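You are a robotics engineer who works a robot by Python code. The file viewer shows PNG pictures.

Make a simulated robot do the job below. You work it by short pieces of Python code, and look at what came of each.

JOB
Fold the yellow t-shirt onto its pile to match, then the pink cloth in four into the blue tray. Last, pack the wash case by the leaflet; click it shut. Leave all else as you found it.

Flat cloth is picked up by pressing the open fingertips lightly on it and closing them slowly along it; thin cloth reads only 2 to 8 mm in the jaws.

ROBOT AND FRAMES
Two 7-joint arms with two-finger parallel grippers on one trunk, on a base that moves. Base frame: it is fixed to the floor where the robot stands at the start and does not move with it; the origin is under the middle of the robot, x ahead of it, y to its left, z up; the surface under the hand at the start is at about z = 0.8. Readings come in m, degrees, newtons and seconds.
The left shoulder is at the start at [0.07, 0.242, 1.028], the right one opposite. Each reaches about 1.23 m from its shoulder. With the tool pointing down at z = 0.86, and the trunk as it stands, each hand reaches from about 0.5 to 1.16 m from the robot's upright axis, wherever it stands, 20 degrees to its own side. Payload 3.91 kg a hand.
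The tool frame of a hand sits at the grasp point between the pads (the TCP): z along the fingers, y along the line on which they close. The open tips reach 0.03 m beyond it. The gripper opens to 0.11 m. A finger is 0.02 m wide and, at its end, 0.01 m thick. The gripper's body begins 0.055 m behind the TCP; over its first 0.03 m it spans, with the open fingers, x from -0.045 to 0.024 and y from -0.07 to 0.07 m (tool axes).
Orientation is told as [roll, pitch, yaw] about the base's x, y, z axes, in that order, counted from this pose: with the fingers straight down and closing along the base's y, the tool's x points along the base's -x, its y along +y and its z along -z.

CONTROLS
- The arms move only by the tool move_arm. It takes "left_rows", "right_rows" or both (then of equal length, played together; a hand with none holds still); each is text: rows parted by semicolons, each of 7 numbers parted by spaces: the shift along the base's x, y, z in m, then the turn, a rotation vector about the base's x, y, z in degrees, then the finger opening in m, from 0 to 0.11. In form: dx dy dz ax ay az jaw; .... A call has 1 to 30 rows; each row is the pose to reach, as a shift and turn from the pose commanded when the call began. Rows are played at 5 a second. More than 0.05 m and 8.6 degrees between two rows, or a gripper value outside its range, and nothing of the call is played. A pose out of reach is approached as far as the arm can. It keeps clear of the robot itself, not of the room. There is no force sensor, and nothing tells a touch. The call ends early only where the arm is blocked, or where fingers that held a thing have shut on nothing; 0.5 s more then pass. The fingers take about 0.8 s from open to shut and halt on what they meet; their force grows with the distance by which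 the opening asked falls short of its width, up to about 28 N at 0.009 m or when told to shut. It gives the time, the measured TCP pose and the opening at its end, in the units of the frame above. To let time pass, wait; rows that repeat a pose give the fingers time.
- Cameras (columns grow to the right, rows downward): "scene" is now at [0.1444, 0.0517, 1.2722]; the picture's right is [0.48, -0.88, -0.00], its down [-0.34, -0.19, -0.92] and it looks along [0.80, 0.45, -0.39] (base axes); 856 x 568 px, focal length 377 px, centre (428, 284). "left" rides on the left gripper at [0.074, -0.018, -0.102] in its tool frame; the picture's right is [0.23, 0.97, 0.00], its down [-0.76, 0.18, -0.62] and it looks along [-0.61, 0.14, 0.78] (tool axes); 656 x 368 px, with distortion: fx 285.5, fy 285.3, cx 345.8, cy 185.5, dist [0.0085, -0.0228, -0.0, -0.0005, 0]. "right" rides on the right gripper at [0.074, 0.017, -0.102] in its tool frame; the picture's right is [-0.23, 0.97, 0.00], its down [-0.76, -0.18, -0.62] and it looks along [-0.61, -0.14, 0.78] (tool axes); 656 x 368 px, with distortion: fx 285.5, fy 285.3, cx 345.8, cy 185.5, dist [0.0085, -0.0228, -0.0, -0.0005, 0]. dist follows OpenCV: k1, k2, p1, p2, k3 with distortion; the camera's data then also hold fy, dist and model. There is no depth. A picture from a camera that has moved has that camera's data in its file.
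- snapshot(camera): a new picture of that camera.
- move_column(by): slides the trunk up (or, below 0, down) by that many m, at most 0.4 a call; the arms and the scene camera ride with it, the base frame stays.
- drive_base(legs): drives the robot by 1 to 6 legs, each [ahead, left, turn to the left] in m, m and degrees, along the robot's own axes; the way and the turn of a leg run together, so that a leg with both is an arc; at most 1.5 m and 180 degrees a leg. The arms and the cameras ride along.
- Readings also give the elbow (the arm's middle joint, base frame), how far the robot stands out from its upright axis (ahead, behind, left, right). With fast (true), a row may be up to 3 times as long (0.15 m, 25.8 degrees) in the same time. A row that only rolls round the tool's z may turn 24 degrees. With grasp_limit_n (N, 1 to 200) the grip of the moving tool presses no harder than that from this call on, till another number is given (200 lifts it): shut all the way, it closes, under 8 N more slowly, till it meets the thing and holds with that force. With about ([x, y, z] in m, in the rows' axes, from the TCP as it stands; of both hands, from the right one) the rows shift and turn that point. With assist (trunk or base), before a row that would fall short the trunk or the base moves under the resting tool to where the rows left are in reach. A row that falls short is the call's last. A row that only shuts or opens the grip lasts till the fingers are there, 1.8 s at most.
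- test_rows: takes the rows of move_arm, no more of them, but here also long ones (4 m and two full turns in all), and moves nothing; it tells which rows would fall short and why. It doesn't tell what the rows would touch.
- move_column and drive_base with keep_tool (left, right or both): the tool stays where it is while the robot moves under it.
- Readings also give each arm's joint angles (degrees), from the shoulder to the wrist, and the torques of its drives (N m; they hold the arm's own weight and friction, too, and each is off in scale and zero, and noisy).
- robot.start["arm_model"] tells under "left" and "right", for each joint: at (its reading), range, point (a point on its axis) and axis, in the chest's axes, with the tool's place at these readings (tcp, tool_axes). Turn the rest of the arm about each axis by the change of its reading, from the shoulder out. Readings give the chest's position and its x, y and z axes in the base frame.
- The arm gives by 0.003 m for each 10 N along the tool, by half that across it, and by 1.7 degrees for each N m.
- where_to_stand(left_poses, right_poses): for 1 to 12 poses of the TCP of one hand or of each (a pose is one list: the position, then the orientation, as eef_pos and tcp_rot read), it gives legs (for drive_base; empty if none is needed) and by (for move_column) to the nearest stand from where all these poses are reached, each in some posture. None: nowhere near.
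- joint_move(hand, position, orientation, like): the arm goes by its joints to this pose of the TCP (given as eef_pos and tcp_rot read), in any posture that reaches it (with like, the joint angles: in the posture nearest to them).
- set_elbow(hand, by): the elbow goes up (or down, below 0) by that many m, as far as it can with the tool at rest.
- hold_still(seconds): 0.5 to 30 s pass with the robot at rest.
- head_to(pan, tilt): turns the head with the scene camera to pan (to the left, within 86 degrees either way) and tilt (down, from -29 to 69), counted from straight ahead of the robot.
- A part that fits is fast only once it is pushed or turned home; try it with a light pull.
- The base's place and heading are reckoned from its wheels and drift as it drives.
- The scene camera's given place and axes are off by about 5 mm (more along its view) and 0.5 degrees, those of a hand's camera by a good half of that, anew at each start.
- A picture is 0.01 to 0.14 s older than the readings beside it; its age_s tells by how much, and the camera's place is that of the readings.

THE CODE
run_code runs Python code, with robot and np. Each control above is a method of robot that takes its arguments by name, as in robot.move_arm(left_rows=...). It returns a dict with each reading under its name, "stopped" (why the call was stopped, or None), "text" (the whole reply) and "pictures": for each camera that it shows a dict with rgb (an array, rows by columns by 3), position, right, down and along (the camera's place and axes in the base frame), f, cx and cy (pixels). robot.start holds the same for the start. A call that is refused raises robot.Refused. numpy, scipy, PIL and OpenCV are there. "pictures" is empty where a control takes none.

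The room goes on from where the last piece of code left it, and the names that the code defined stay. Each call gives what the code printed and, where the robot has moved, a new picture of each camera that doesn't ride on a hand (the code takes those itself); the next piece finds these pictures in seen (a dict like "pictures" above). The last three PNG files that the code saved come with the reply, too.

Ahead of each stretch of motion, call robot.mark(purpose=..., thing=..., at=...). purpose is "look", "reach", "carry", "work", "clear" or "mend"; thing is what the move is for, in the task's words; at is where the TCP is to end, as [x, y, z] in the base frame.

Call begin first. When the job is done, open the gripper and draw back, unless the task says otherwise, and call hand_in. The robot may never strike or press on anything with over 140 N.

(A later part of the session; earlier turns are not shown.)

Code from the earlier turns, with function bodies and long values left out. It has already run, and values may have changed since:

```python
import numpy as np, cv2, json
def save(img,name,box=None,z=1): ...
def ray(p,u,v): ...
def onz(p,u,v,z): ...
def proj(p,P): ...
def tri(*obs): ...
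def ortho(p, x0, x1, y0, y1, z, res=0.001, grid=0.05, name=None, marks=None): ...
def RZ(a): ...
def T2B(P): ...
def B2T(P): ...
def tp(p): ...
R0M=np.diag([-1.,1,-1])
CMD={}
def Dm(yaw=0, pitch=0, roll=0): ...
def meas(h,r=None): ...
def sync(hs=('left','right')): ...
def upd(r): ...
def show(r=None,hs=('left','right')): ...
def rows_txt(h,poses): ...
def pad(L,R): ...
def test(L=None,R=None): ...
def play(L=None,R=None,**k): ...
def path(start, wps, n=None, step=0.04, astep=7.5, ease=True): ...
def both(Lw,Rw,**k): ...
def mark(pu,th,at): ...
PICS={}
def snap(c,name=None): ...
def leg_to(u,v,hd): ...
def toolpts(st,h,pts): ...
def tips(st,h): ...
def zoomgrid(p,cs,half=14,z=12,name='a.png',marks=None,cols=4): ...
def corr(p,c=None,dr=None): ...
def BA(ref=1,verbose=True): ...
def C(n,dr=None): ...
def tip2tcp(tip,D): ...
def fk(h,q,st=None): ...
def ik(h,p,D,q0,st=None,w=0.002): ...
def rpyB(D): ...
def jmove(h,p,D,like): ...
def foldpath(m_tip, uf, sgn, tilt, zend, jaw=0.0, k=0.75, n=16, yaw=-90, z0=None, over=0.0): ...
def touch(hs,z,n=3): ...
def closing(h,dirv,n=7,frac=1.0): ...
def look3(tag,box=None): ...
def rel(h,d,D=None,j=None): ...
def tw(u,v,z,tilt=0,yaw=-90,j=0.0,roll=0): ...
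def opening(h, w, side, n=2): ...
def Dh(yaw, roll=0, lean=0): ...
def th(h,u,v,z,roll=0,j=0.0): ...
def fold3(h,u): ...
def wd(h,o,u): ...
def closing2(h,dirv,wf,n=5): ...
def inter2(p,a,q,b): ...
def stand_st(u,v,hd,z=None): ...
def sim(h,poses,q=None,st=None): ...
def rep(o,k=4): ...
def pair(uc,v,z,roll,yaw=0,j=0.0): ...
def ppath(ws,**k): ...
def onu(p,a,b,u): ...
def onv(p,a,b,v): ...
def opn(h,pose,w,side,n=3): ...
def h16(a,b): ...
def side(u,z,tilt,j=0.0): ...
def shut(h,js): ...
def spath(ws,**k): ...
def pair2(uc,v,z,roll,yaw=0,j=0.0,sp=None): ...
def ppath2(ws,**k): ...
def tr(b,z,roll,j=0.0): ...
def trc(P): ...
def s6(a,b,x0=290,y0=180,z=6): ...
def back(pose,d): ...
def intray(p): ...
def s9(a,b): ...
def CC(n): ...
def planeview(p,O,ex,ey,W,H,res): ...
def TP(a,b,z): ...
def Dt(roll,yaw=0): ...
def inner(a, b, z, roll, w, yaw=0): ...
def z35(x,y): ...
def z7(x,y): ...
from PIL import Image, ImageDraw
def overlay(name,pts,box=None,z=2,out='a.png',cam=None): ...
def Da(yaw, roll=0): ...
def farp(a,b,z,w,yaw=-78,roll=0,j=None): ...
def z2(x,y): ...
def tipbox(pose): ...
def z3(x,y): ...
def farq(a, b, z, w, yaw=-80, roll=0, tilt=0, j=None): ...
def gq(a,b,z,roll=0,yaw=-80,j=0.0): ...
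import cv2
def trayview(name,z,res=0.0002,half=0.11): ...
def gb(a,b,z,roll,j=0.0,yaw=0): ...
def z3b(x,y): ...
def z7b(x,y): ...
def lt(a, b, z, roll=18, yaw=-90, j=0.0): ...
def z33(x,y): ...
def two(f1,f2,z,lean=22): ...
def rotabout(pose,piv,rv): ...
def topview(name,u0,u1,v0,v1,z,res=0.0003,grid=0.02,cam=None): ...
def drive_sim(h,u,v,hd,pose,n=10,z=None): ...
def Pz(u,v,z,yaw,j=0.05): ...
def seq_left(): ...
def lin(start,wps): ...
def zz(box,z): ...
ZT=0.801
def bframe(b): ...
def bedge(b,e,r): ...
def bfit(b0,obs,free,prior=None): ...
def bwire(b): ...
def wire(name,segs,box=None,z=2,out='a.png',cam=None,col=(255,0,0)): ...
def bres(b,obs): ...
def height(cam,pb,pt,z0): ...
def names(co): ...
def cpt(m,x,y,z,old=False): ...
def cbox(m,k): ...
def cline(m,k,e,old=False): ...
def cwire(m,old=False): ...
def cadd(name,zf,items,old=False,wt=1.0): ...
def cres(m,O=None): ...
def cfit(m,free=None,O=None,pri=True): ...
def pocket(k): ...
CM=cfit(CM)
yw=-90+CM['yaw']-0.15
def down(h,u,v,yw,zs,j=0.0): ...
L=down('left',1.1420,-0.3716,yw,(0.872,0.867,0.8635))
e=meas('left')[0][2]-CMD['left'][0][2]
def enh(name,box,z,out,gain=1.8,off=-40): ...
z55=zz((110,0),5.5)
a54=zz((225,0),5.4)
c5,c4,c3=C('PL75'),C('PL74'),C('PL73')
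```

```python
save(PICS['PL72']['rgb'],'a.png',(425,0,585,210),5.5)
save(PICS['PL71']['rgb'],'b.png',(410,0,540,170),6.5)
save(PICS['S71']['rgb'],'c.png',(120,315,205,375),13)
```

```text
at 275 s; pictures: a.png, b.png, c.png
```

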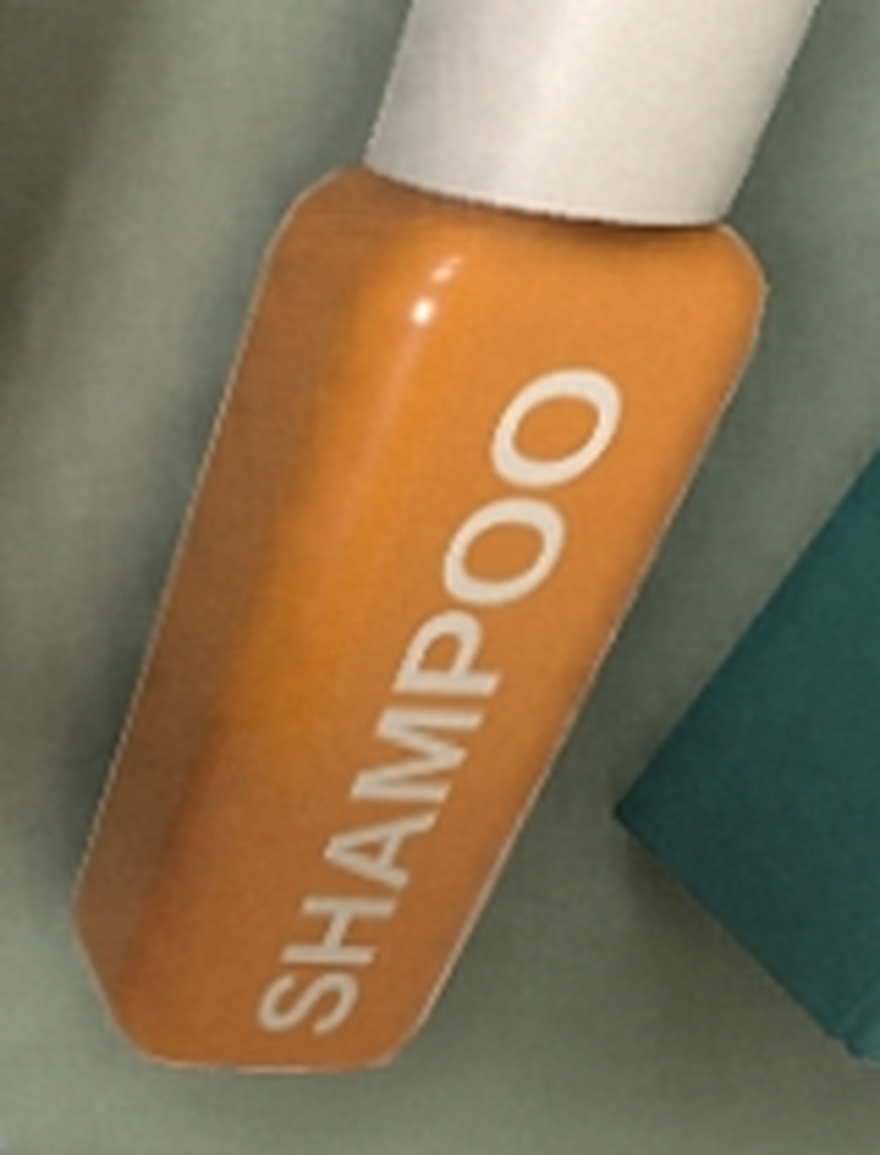

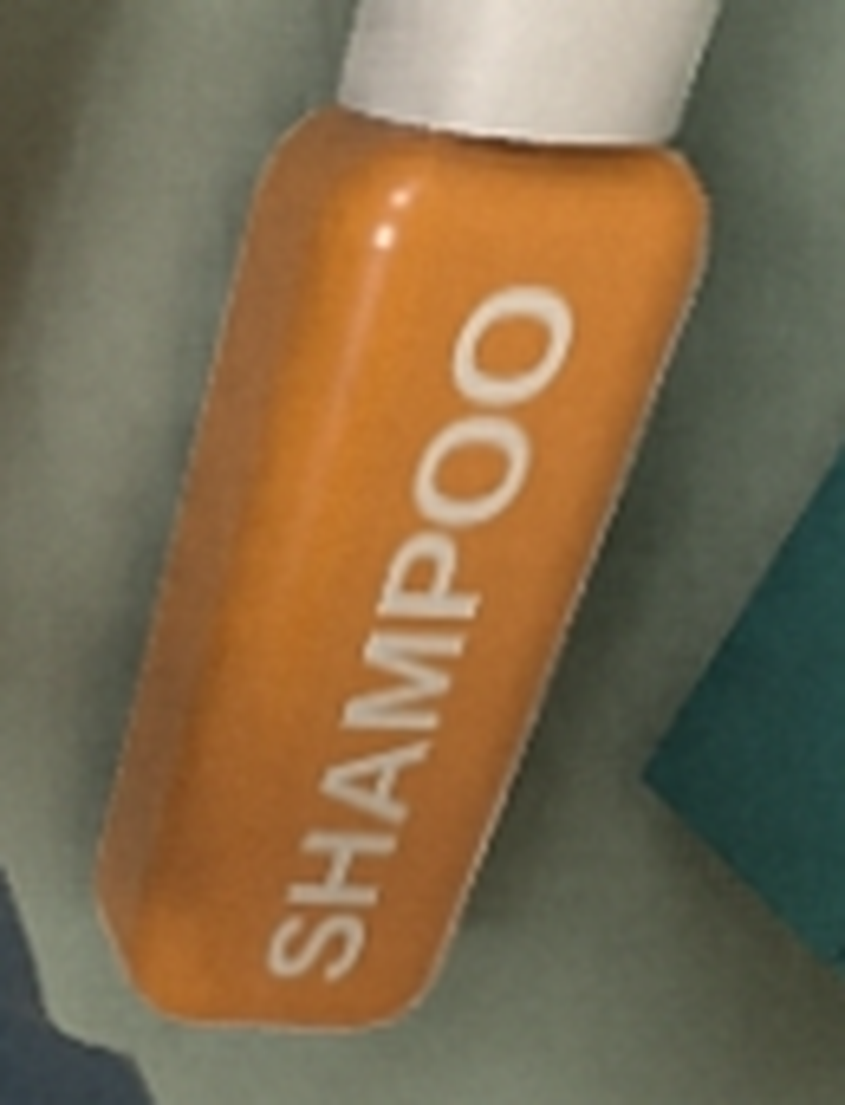

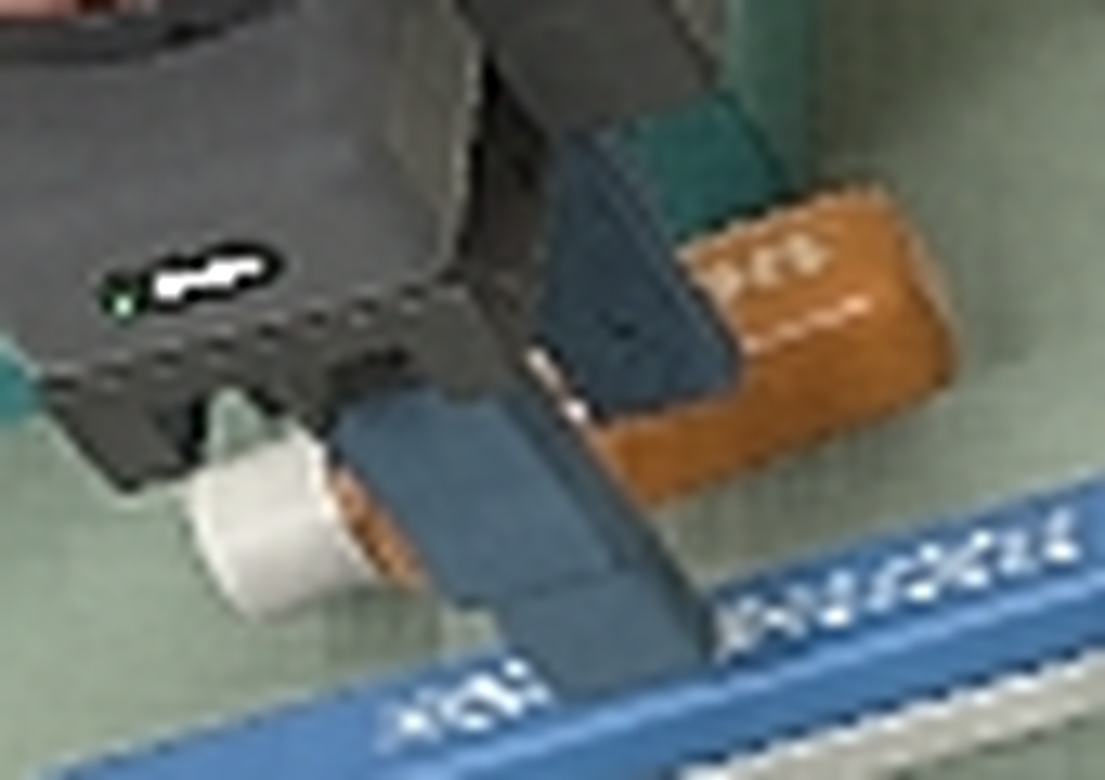

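```python
a=zz((425,0),5.5); b=zz((410,0),6.5); l=zz((330,0),4.5); c2,c1,c0=C('PL72'),C('PL71'),C('PL70')
for nm,p2,p1,p0 in [('O2',(557,427),(513,344),(902,66)),('O1',(504,551),(471,472),(878,127))]:
    print(nm,tri((c2,*a(*p2)),(c0,*l(*p0))),tri((c1,*b(*p1)),(c0,*l(*p0))))
rr=0.007
obs=[(c2,a(262,275),(0,-1,-1),rr),(c2,a(80,890),(0,-1,-1),rr),(c2,a(745,368),(0,1,1),rr),(c2,a(435,1010),(0,1,1),rr),(c2,a(280,1073),(-1,0,1),rr),
(c1,b(252,205),(0,-1,-1),rr),(c1,b(100,860),(0,-1,-1),rr),(c1,b(696,290),(0,1,1),rr),(c1,b(445,960),(0,1,1),rr),(c1,b(290,1031),(-1,0,1),rr),
(c0,l(762,5),(0,-1,-1),rr),(c0,l(650,370),(0,-1,-1),rr),(c0,l(985,40),(0,1,1),rr),(c0,l(835,410),(0,1,1),rr),(c0,l(760,447),(-1,0,1),rr)]
SH=bfit(dict(u=1.005,v=0.34,yaw=12,L=0.08,W=0.032,H=0.03),obs,['u','v','yaw','W','H'])
O_,ex,ey,ez=bframe(SH); print('butt',O_-ex*0.04)
for z in (0.826,): print('cap start',onz(c2,*a(560,215),z),onz(c1,*b(520,140),z))
s13=zz((120,315),13); print('cap end',onz(C('S71'),*s13(210,540),0.82),'butt',onz(C('S71'),*s13(925,270),0.825))
print('lid corner',tri((c2,*a(615,812)),(c0,*l(933,322))), onz(c2,*a(615,812),0.801))
wire('PL72',bwire(SH),(425,0,585,210),4.5,'a.png')
```

```text
O2 (array([1.00282731, 0.37082426, 0.83241797]), [0.0005, 0.0005]) (array([1.00178123, 0.37109221, 0.83480487]), [0.0001, 0.0001])
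O1 (array([1.00336312, 0.36186371, 0.83412561]), [0.0004, 0.0004]) (array([1.00239094, 0.36208912, 0.83661724]), [0.0001, 0.0001])
{'u': 1.01, 'v': 0.3428, 'yaw': 11.1548, 'L': 0.08, 'W': 0.032, 'H': 0.0281} 
 sd {'u': 0.0011, 'v': 0.0015, 'yaw': 0.4202, 'W': 0.0017, 'H': 0.0025} 
 res [ 0.4  0.3 -0.2  0.   0.1 -0.1 -0.2  0.2 -0.1 -0.1 -0.3 -0.4  0.4 -0.1
 -0.1]
butt [1.01772002 0.3035515  0.801     ]
cap start [0.99773714 0.38289703 0.826     ] [0.99904026 0.38341272 0.826     ]
cap end [0.99507775 0.40003105 0.82      ] butt [1.00757407 0.299355   0.825     ]
lid corner (array([1.05479637, 0.33143305, 0.80267405]), [0.0005, 0.0005]) [1.05577398 0.33059626 0.801     ]
at 275 s; pictures: a.png
```

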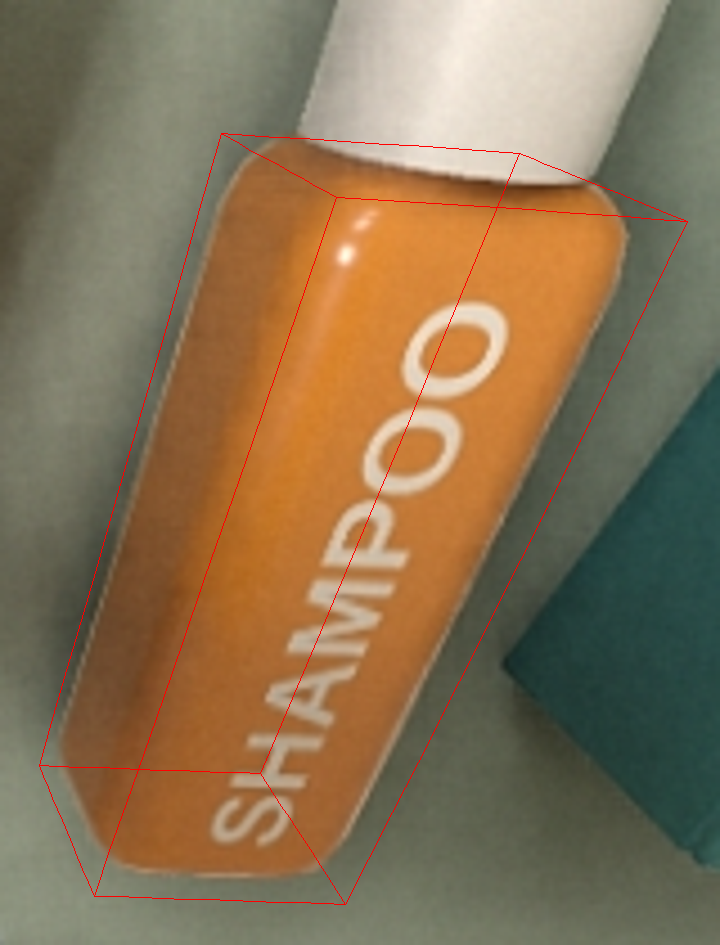

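```python
L=[Pz(1.1412,-0.3716,0.8575,-89.8,0.029),Pz(1.1405,-0.3716,0.858,-89.8,0.029),Pz(1.1405,-0.3716,0.858,-89.8,0.029)]
mark('clear','toothbrush',(1.1405,-0.3716,0.89)); play(L,None); show(hs=('left',))
if meas('left')[2]>0.027:
    L=path(CMD['left'],[Pz(1.139,-0.3716,0.885,-89.8,0.029),Pz(1.075,-0.335,0.925,-90,0.034)],n=7)
    if test(L,None): play(L,None)
    snap('left','PL76'); snap('scene','S76'); save(PICS['PL76']['rgb'],'a.png',None,2); save(PICS['S76']['rgb'],'c.png',(410,200,522,285),11)
    show(hs=('left',))
```

```text
t 275.6 stopped None base [0.2009, 0.1284, -11.7] chest [0.214, 0.1232, 1.2262]
left p [ 1.1415 -0.3713  0.8581] err mm [1.  0.3 0.1] rpy [ -0.4   0.2 -89.8] dang 0.4 jaw 0.0296
   q [83.2, -9.3, -104.0, 25.1, 98.8, -78.3, -35.7] tq [87.19, -4.08, 10.51, -3.35, 0.4, -0.23, -0.22] elbow [0.815 0.009 1.155]
test: every row is in reach
t 278.0 stopped None base [0.2009, 0.1284, -11.7] chest [0.2139, 0.124, 1.2264]
left p [ 1.076  -0.3341  0.9256] err mm [1.  0.9 0.6] rpy [ -0.1   0.2 -89.9] dang 0.2 jaw 0.0327
   q [91.0, 4.4, -105.3, 57.3, 98.8, -77.5, -18.1] tq [86.25, -1.18, 18.24, -4.28, 0.25, -0.29, -0.02] elbow [0.877 0.124 1.227]
at 278 s; pictures: scene, a.png, c.png
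```

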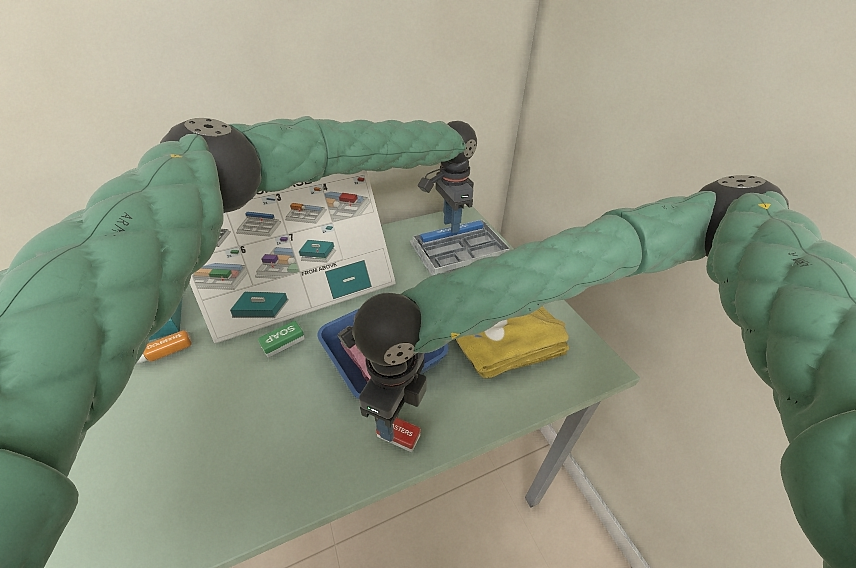

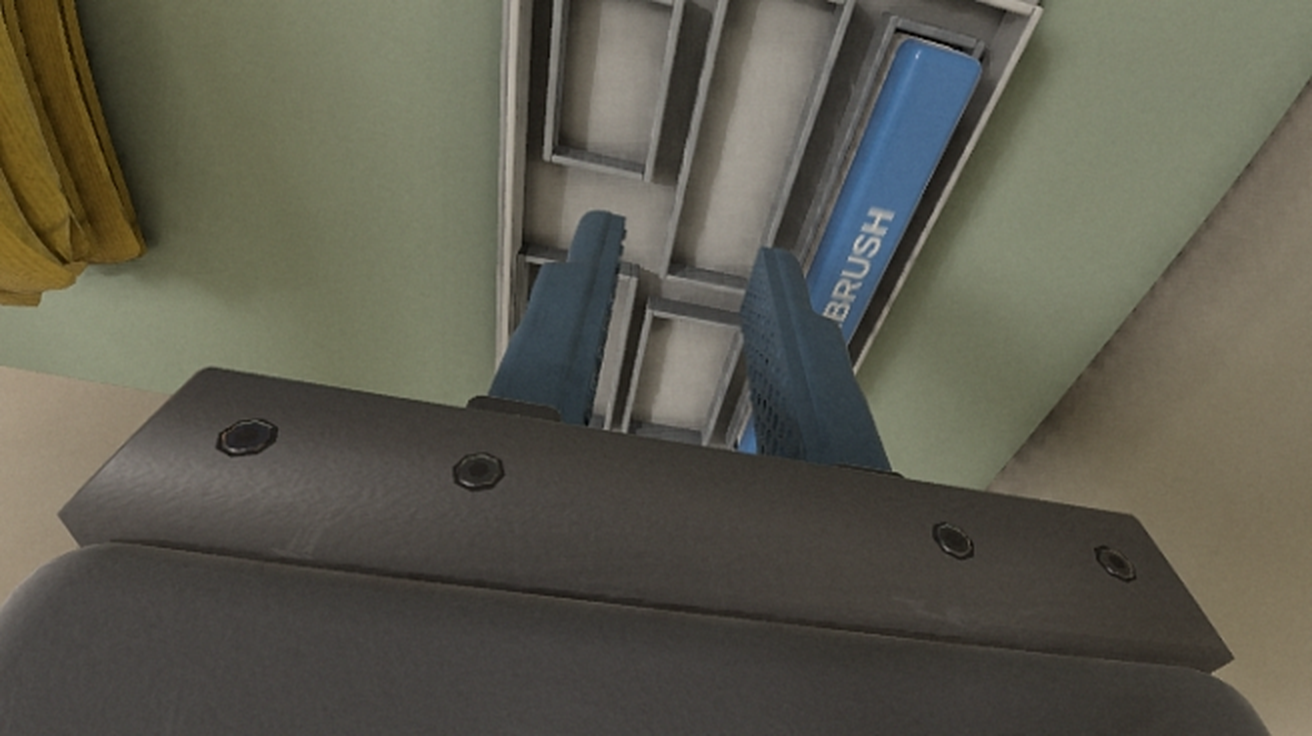

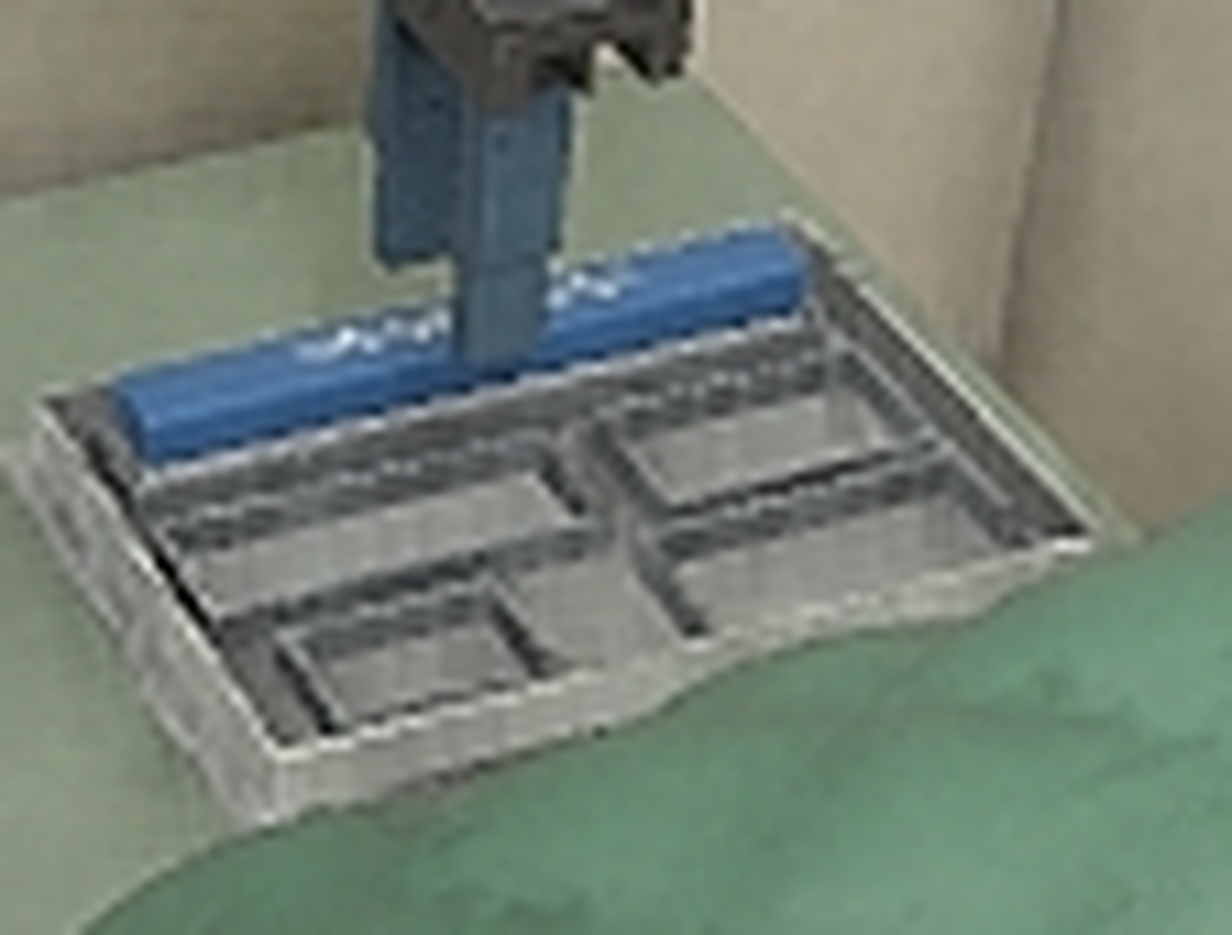

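```python
wire('PL76',cwire(CM),(240,0,530,230),4.3,'b.png')
L=path(CMD['left'],[Pz(0.985,-0.27,0.94,-90,0.038),Pz(0.925,-0.05,0.945,-88,0.042),Pz(0.93,0.25,0.935,-82,0.042),Pz(0.985,0.345,0.915,-79,0.042),Pz(1.007,0.354,0.89,-78.8,0.042)])
print(len(L)); rep(sim('left',L))
if test(L,None):
    mark('reach','shampoo',(1.007,0.354,0.848)); play(L,None)
show(hs=('left',))
snap('left','PL77'); snap('scene','S77'); save(PICS['PL77']['rgb'],'a.png',(230,0,530,230),4.2)
```

```text
24
   [  92.    6. -105.   62.   99.  -77.  -15.] 0.0 [0.886 0.135 1.232]
   [  95.   15. -106.   82.   97.  -75.   -4.] 0.0 [0.903 0.211 1.259]
   [  97.   29. -109.  102.   93.  -73.    3.] 0.0 [0.905 0.347 1.28 ]
   [ 100.   48. -113.  117.   89.  -73.    1.] 0.0 [0.856 0.525 1.284]
   [ 102.   67. -116.  122.   86.  -75.   -8.] 0.0 [0.757 0.671 1.266]
   [ 103.   77. -117.  117.   86.  -75.  -19.] 0.0 [0.692 0.73  1.249]
   [ 100.   75. -118.  111.   86.  -72.  -23.] 0.0 [0.702 0.723 1.244]
test: every row is in reach
t 283.9 stopped None base [0.201, 0.1284, -11.7] chest [0.2117, 0.1301, 1.2248]
left p [1.0079 0.3543 0.8894] err mm [ 0.9  0.3 -0.6] rpy [ -0.1   0.2 -78.9] dang 0.2 jaw 0.0426
   q [101.4, 74.8, -119.0, 111.2, 85.7, -72.1, -22.7] tq [41.26, -10.14, 21.3, 1.59, 0.13, 0.0, 0.09] elbow [0.703 0.726 1.242]
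at 284 s; pictures: scene, b.png, a.png
```

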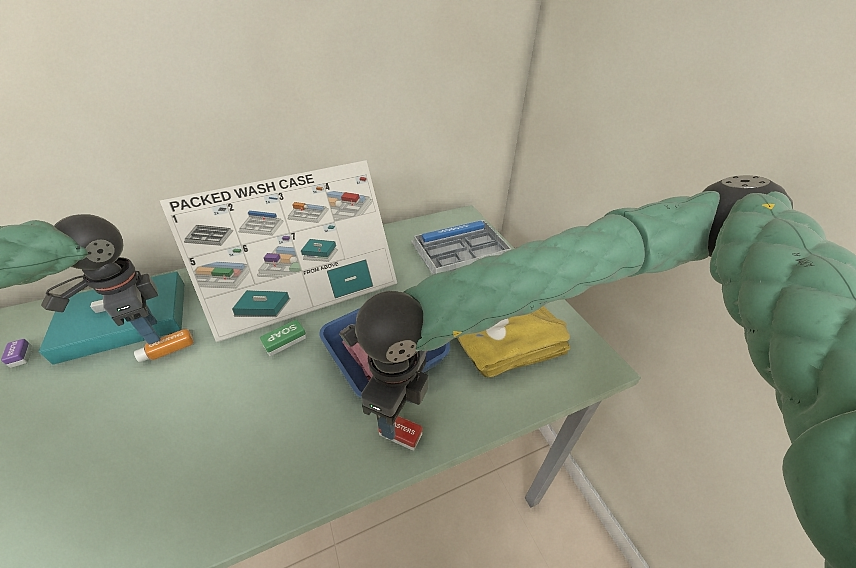

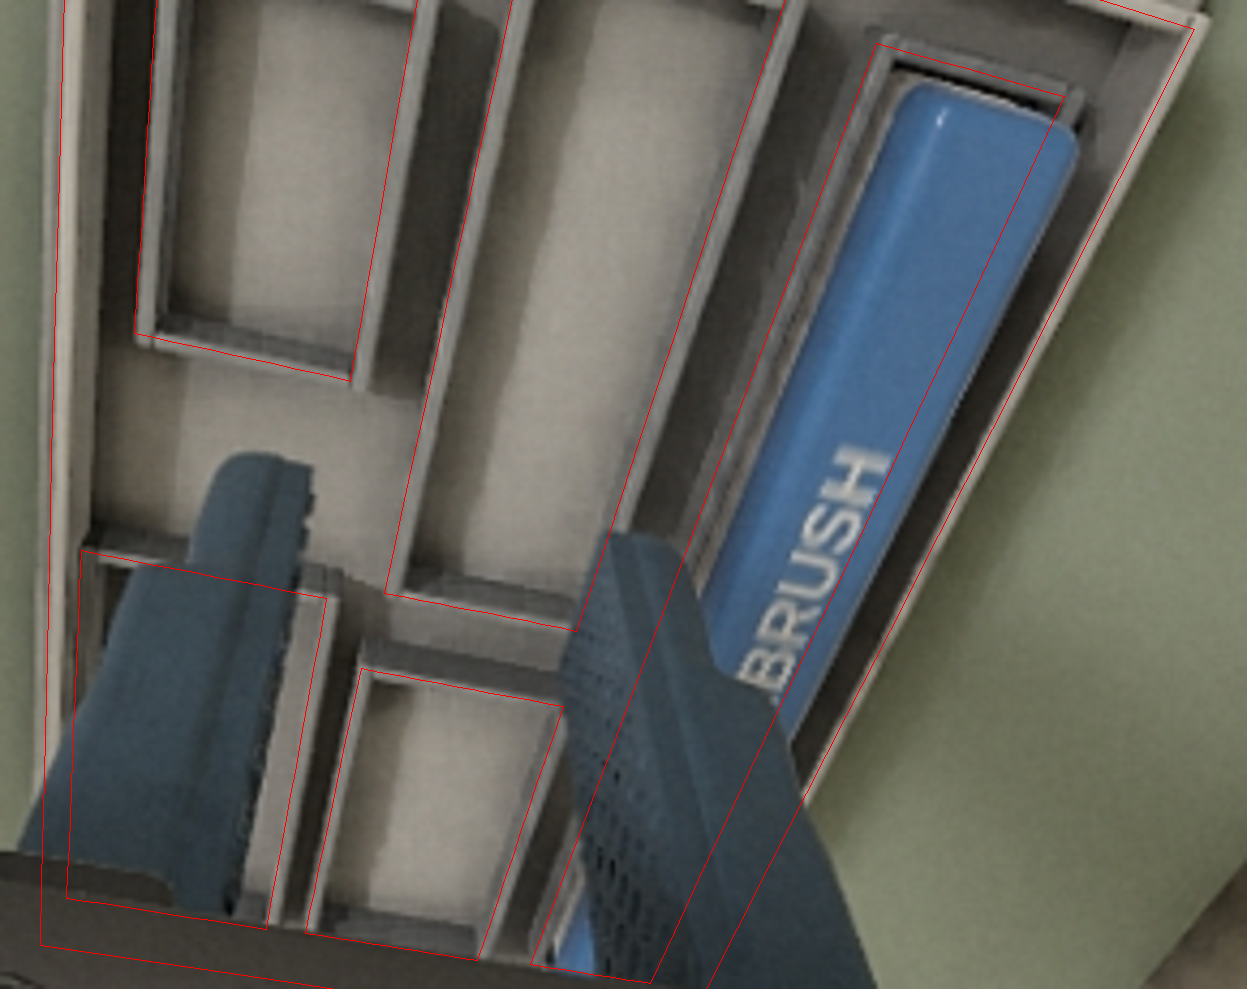

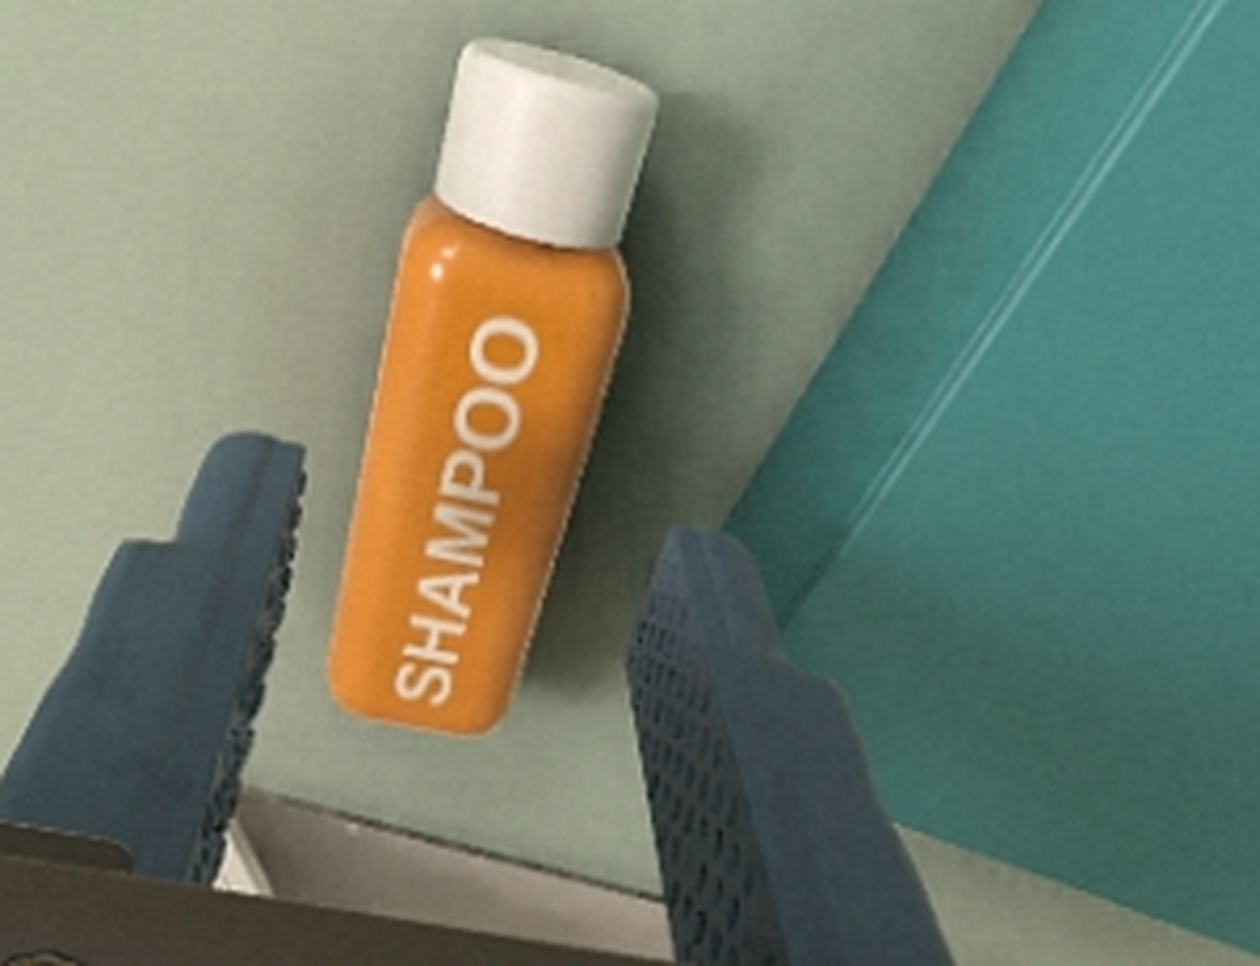

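```python
z42=zz((230,0),4.2); c7=C('PL77')
print(tri((c7,*z42(504,351)),(c2,*a(557,427))),tri((c7,*z42(487,417)),(c2,*a(504,551))))
obs+=[(c7,z42(402,245),(0,-1,1),rr),(c7,z42(331,660),(0,-1,1),rr),(c7,z42(624,320),(0,1,1),rr),(c7,z42(512,700),(0,1,1),rr),(c7,z42(420,728),(-1,0,1),rr)]
SH=bfit(SH,obs,['u','v','yaw','W','H'])
O_,ex,ey,ez=bframe(SH); butt=O_-ex*0.04; print('butt',butt)
e1=np.array(onz(c7,*z42(468,44),ZT+SH['H']/2)); e2=np.array(onz(c7,*z42(659,97),ZT+SH['H']/2)); print(e1,e2,np.linalg.norm(e1-e2),'len',((e1+e2)/2-butt)@ex, 'lat',((e1+e2)/2-butt)@ey)
print('lid edge',onz(c7,*z42(722,527),0.801),onz(c7,*z42(1040,0),0.801))
ims=[PICS['S77']['rgb'].astype(float)]
for i in range(5): snap('scene','tmp'); ims.append(PICS['tmp']['rgb'].astype(float))
av=np.mean(ims,0).astype(np.uint8); save(av,'a.png',(155,155,405,345),5)
```

```text
(array([1.00425107, 0.37020155, 0.82958432]), [0.0, 0.0]) (array([1.005905  , 0.36087256, 0.82974209]), [0.0002, 0.0002])
{'u': 1.0095, 'v': 0.3435, 'yaw': 11.2104, 'L': 0.08, 'W': 0.0313, 'H': 0.029} 
 sd {'u': 0.0005, 'v': 0.0008, 'yaw': 0.3382, 'W': 0.0007, 'H': 0.0011} 
 res [ 0.4  0.4 -0.2 -0.1  0.2 -0.1 -0.1  0.4  0.   0.2 -0.3 -0.4  0.5 -0.
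  0.3  0.1 -0.3 -0.1 -0.2 -0.7]
butt [1.01729698 0.30429496 0.801     ]
[0.98626945 0.39909043 0.81550256] [1.011082   0.40379006 0.81550256] 0.025253700084066587 len 0.09891194354883164 lat 0.0006203377148792356
lid edge [1.05582796 0.34962489 0.801     ] [1.05474069 0.43393103 0.801     ]
at 284 s; pictures: a.png
```

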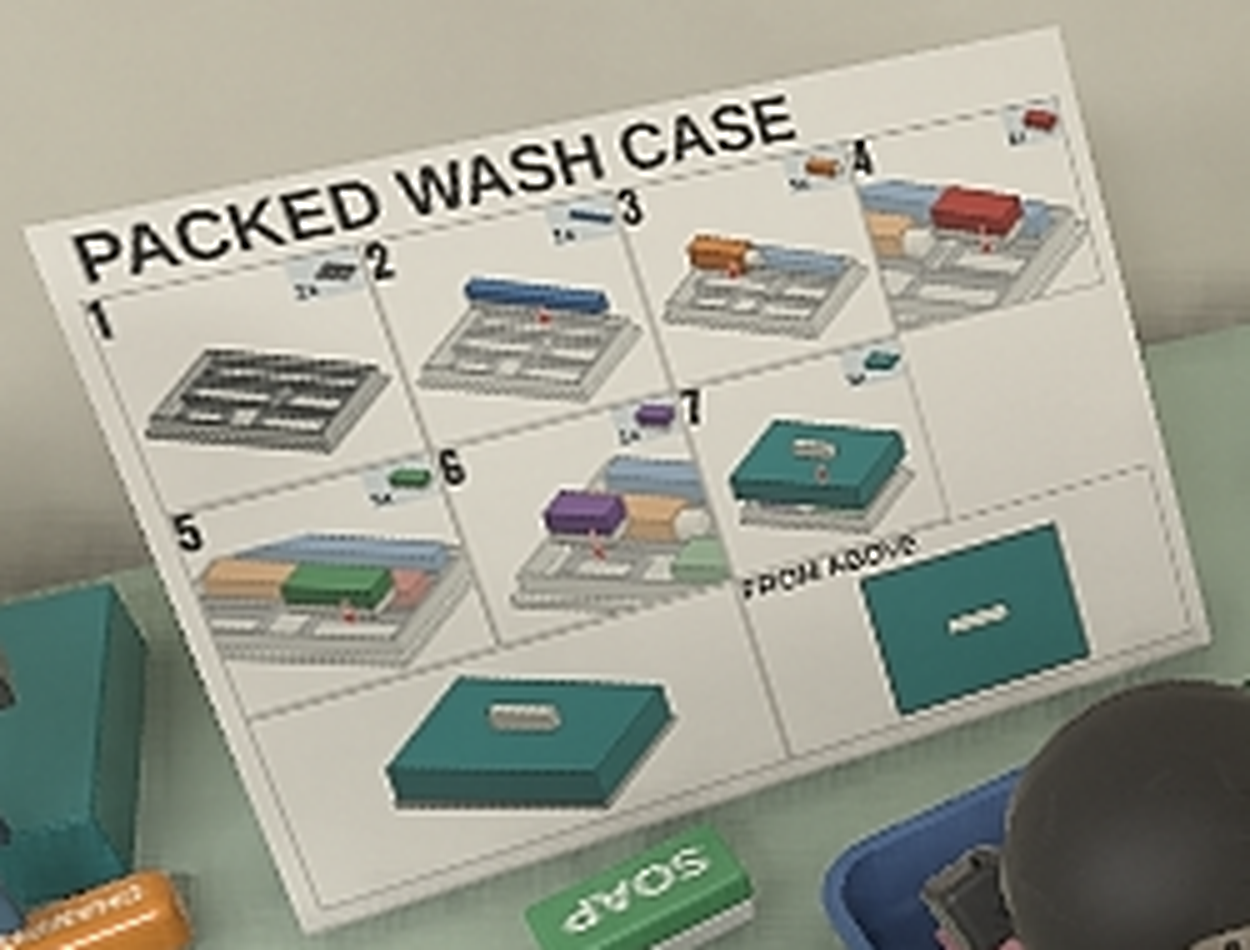

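```python
gp=Pz(1.0074,0.3530,0.845,-78.8,0.042)
L=path(CMD['left'],[gp],n=4)
if test(L,None):
    play(L,None); play([(gp[0],gp[1],0.0)],None,grasp_limit_n=10)
show(hs=('left',))
snap('left','PL78'); save(PICS['PL78']['rgb'],'a.png',(230,0,530,230),4.2)
L=path(CMD['left'],[Pz(1.003,0.353,0.885,-78,0),Pz(0.945,0.30,0.93,-55,0),Pz(0.915,0.05,0.945,5,0),Pz(0.945,-0.20,0.945,62,0),Pz(1.04,-0.305,0.925,88,0),Pz(1.085,-0.322,0.895,90.4,0)])
print(len(L)); rep(sim('left',L)); print(pocket('sh'))
# clearance of camera and body to the leaflet
def leafd(P):
    t=np.clip((P[2]-0.806)/0.256,0,1); s=np.clip((0.265-P[1])/0.42,0,1); uf=0.988+0.028*s+t*0.158
    dv=max(P[1]-0.272,-0.16-P[1],0); du=max(uf-P[0],0)*0.85; dz=max(P[2]-1.062,0)
    return np.sqrt(du**2+dv**2+dz**2)
HP=[(0.105,-0.04,-0.09),(0.105,0.01,-0.09),(0.09,-0.04,-0.13),(0.024,0.07,-0.055),(0.024,-0.07,-0.055),(-0.048,0.07,-0.055),(-0.048,-0.07,-0.055),(0,0.04,0.03),(0,-0.04,0.03),(0.05,0,0.045),(-0.05,0,0.045)]
def clear_leaf(Ls,extra=[]):
    return [round(min(leafd(p+(D.as_matrix()@R0M)@np.array(q)) for q in HP+extra),3) for p,D,j in Ls]
print(clear_leaf(L))
```

```text
test: every row is in reach
t 287.0 stopped None base [0.201, 0.1284, -11.7] chest [0.2116, 0.1302, 1.2248]
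left p [1.008  0.3536 0.8451] err mm [0.6 0.6 0.1] rpy [  0.   -0.1 -78.9] dang 0.1 jaw 0.0315
   q [97.3, 73.5, -119.3, 109.6, 83.8, -68.0, -22.3] tq [41.74, -8.33, 21.01, 2.44, 0.4, -0.12, 0.19] elbow [0.712 0.719 1.231]
31
   [  99.   74. -119.  110.   85.  -70.  -22.] 0.0 [0.709 0.722 1.235]
   [ 102.   76. -117.  117.   86.  -75.   -5.] 0.0 [0.695 0.733 1.243]
   [ 102.   71. -116.  122.   86.  -76.   27.] 0.0 [0.729 0.704 1.254]
   [ 100.   58. -113.  121.   88.  -75.   69.] 0.0 [0.813 0.607 1.27 ]
   [  98.   41. -110.  113.   90.  -74.  110.] 0.0 [0.881 0.468 1.275]
   [  96.   27. -107.  100.   93.  -75.  142.] 0.0 [0.906 0.332 1.27 ]
   [  94.   15. -106.   83.   96.  -76.  160.] 0.0 [0.902 0.224 1.256]
   [  91.    7. -106.   64.   98.  -76.  164.] 0.0 [0.887 0.149 1.226]
   [  89.    4. -106.   55.   98.  -76.  160.] 0.0 [0.878 0.122 1.205]
[ 1.09221926 -0.32607215  0.81952625]
[np.float64(0.032), np.float64(0.032), np.float64(0.031), np.float64(0.03), np.float64(0.034), np.float64(0.045), np.float64(0.054), np.float64(0.057), np.float64(0.06), np.float64(0.064), np.float64(0.068), np.float64(0.071), np.float64(0.075), np.float64(0.078), np.float64(0.08), np.float64(0.082), np.float64(0.084), np.float64(0.086), np.float64(0.087), np.float64(0.088), np.float64(0.089), np.float64(0.09), np.float64(0.089), np.float64(0.084), np.float64(0.081), np.float64(0.084), np.float64(0.089), np.float64(0.096), np.float64(0.102), np.float64(0.108), np.float64(0.112)]
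at 287 s; pictures: scene, a.png
```

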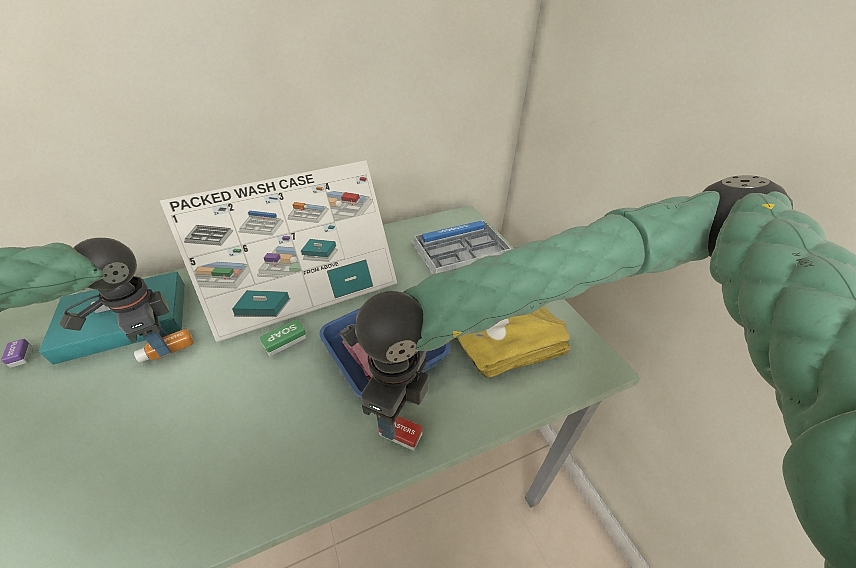

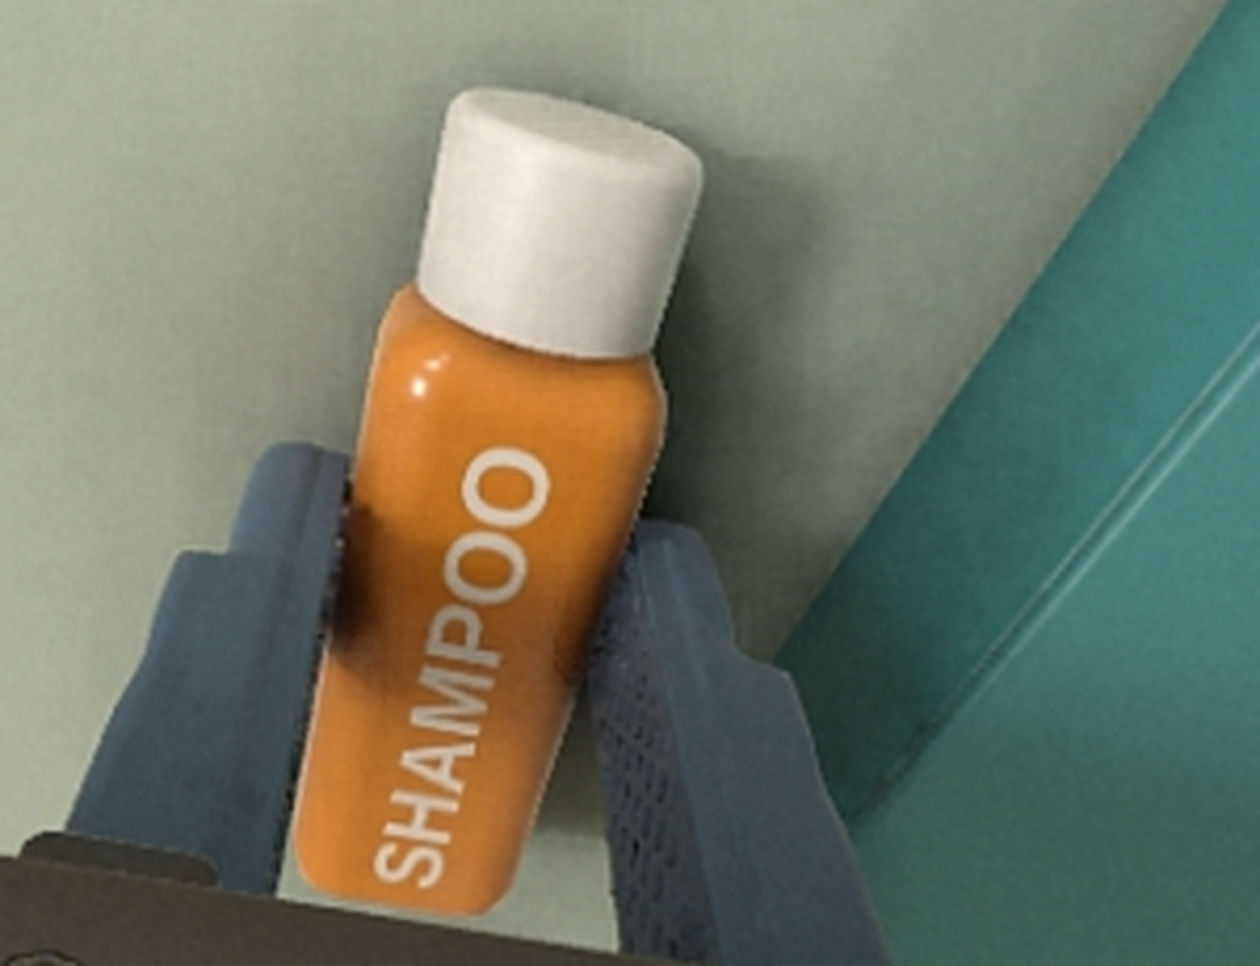

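```python
L=path(CMD['left'],[Pz(1.004,0.355,0.885,-78,0),Pz(0.945,0.305,0.93,-55,0),Pz(0.92,0.05,0.945,3,0),Pz(0.95,-0.20,0.945,56,0),Pz(1.045,-0.308,0.922,84,0),Pz(1.0925,-0.326,0.878,90.4,0)])
print(len(L),max(o[0][6] for o in sim('left',L)),min(clear_leaf(L)))
if test(L,None):
    mark('carry','shampoo to the middle-left pocket',(1.0925,-0.326,0.854)); play(L,None)
show(hs=('left',))
snap('left','PL79'); snap('scene','S79'); wire('PL79',cwire(CM),(190,0,560,240),3.4,'a.png'); enh('PL79',(190,0,560,240),3.4,'b.png',1.4,-15)
```

```text
31 160.29317885618127 0.031
test: every row is in reach
t 294.9 stopped None base [0.201, 0.1284, -11.7] chest [0.2141, 0.1239, 1.2278]
left p [ 1.0927 -0.3254  0.8783] err mm [0.2 0.6 0.3] rpy [ 0.1  0.2 90.5] dang 0.2 jaw 0.0315
   q [88.4, 3.8, -107.2, 53.9, 98.8, -74.5, 159.5] tq [87.37, -2.38, 18.75, -2.35, 0.27, 0.23, -0.06] elbow [0.874 0.119 1.203]
at 295 s; pictures: scene, a.png, b.png
```

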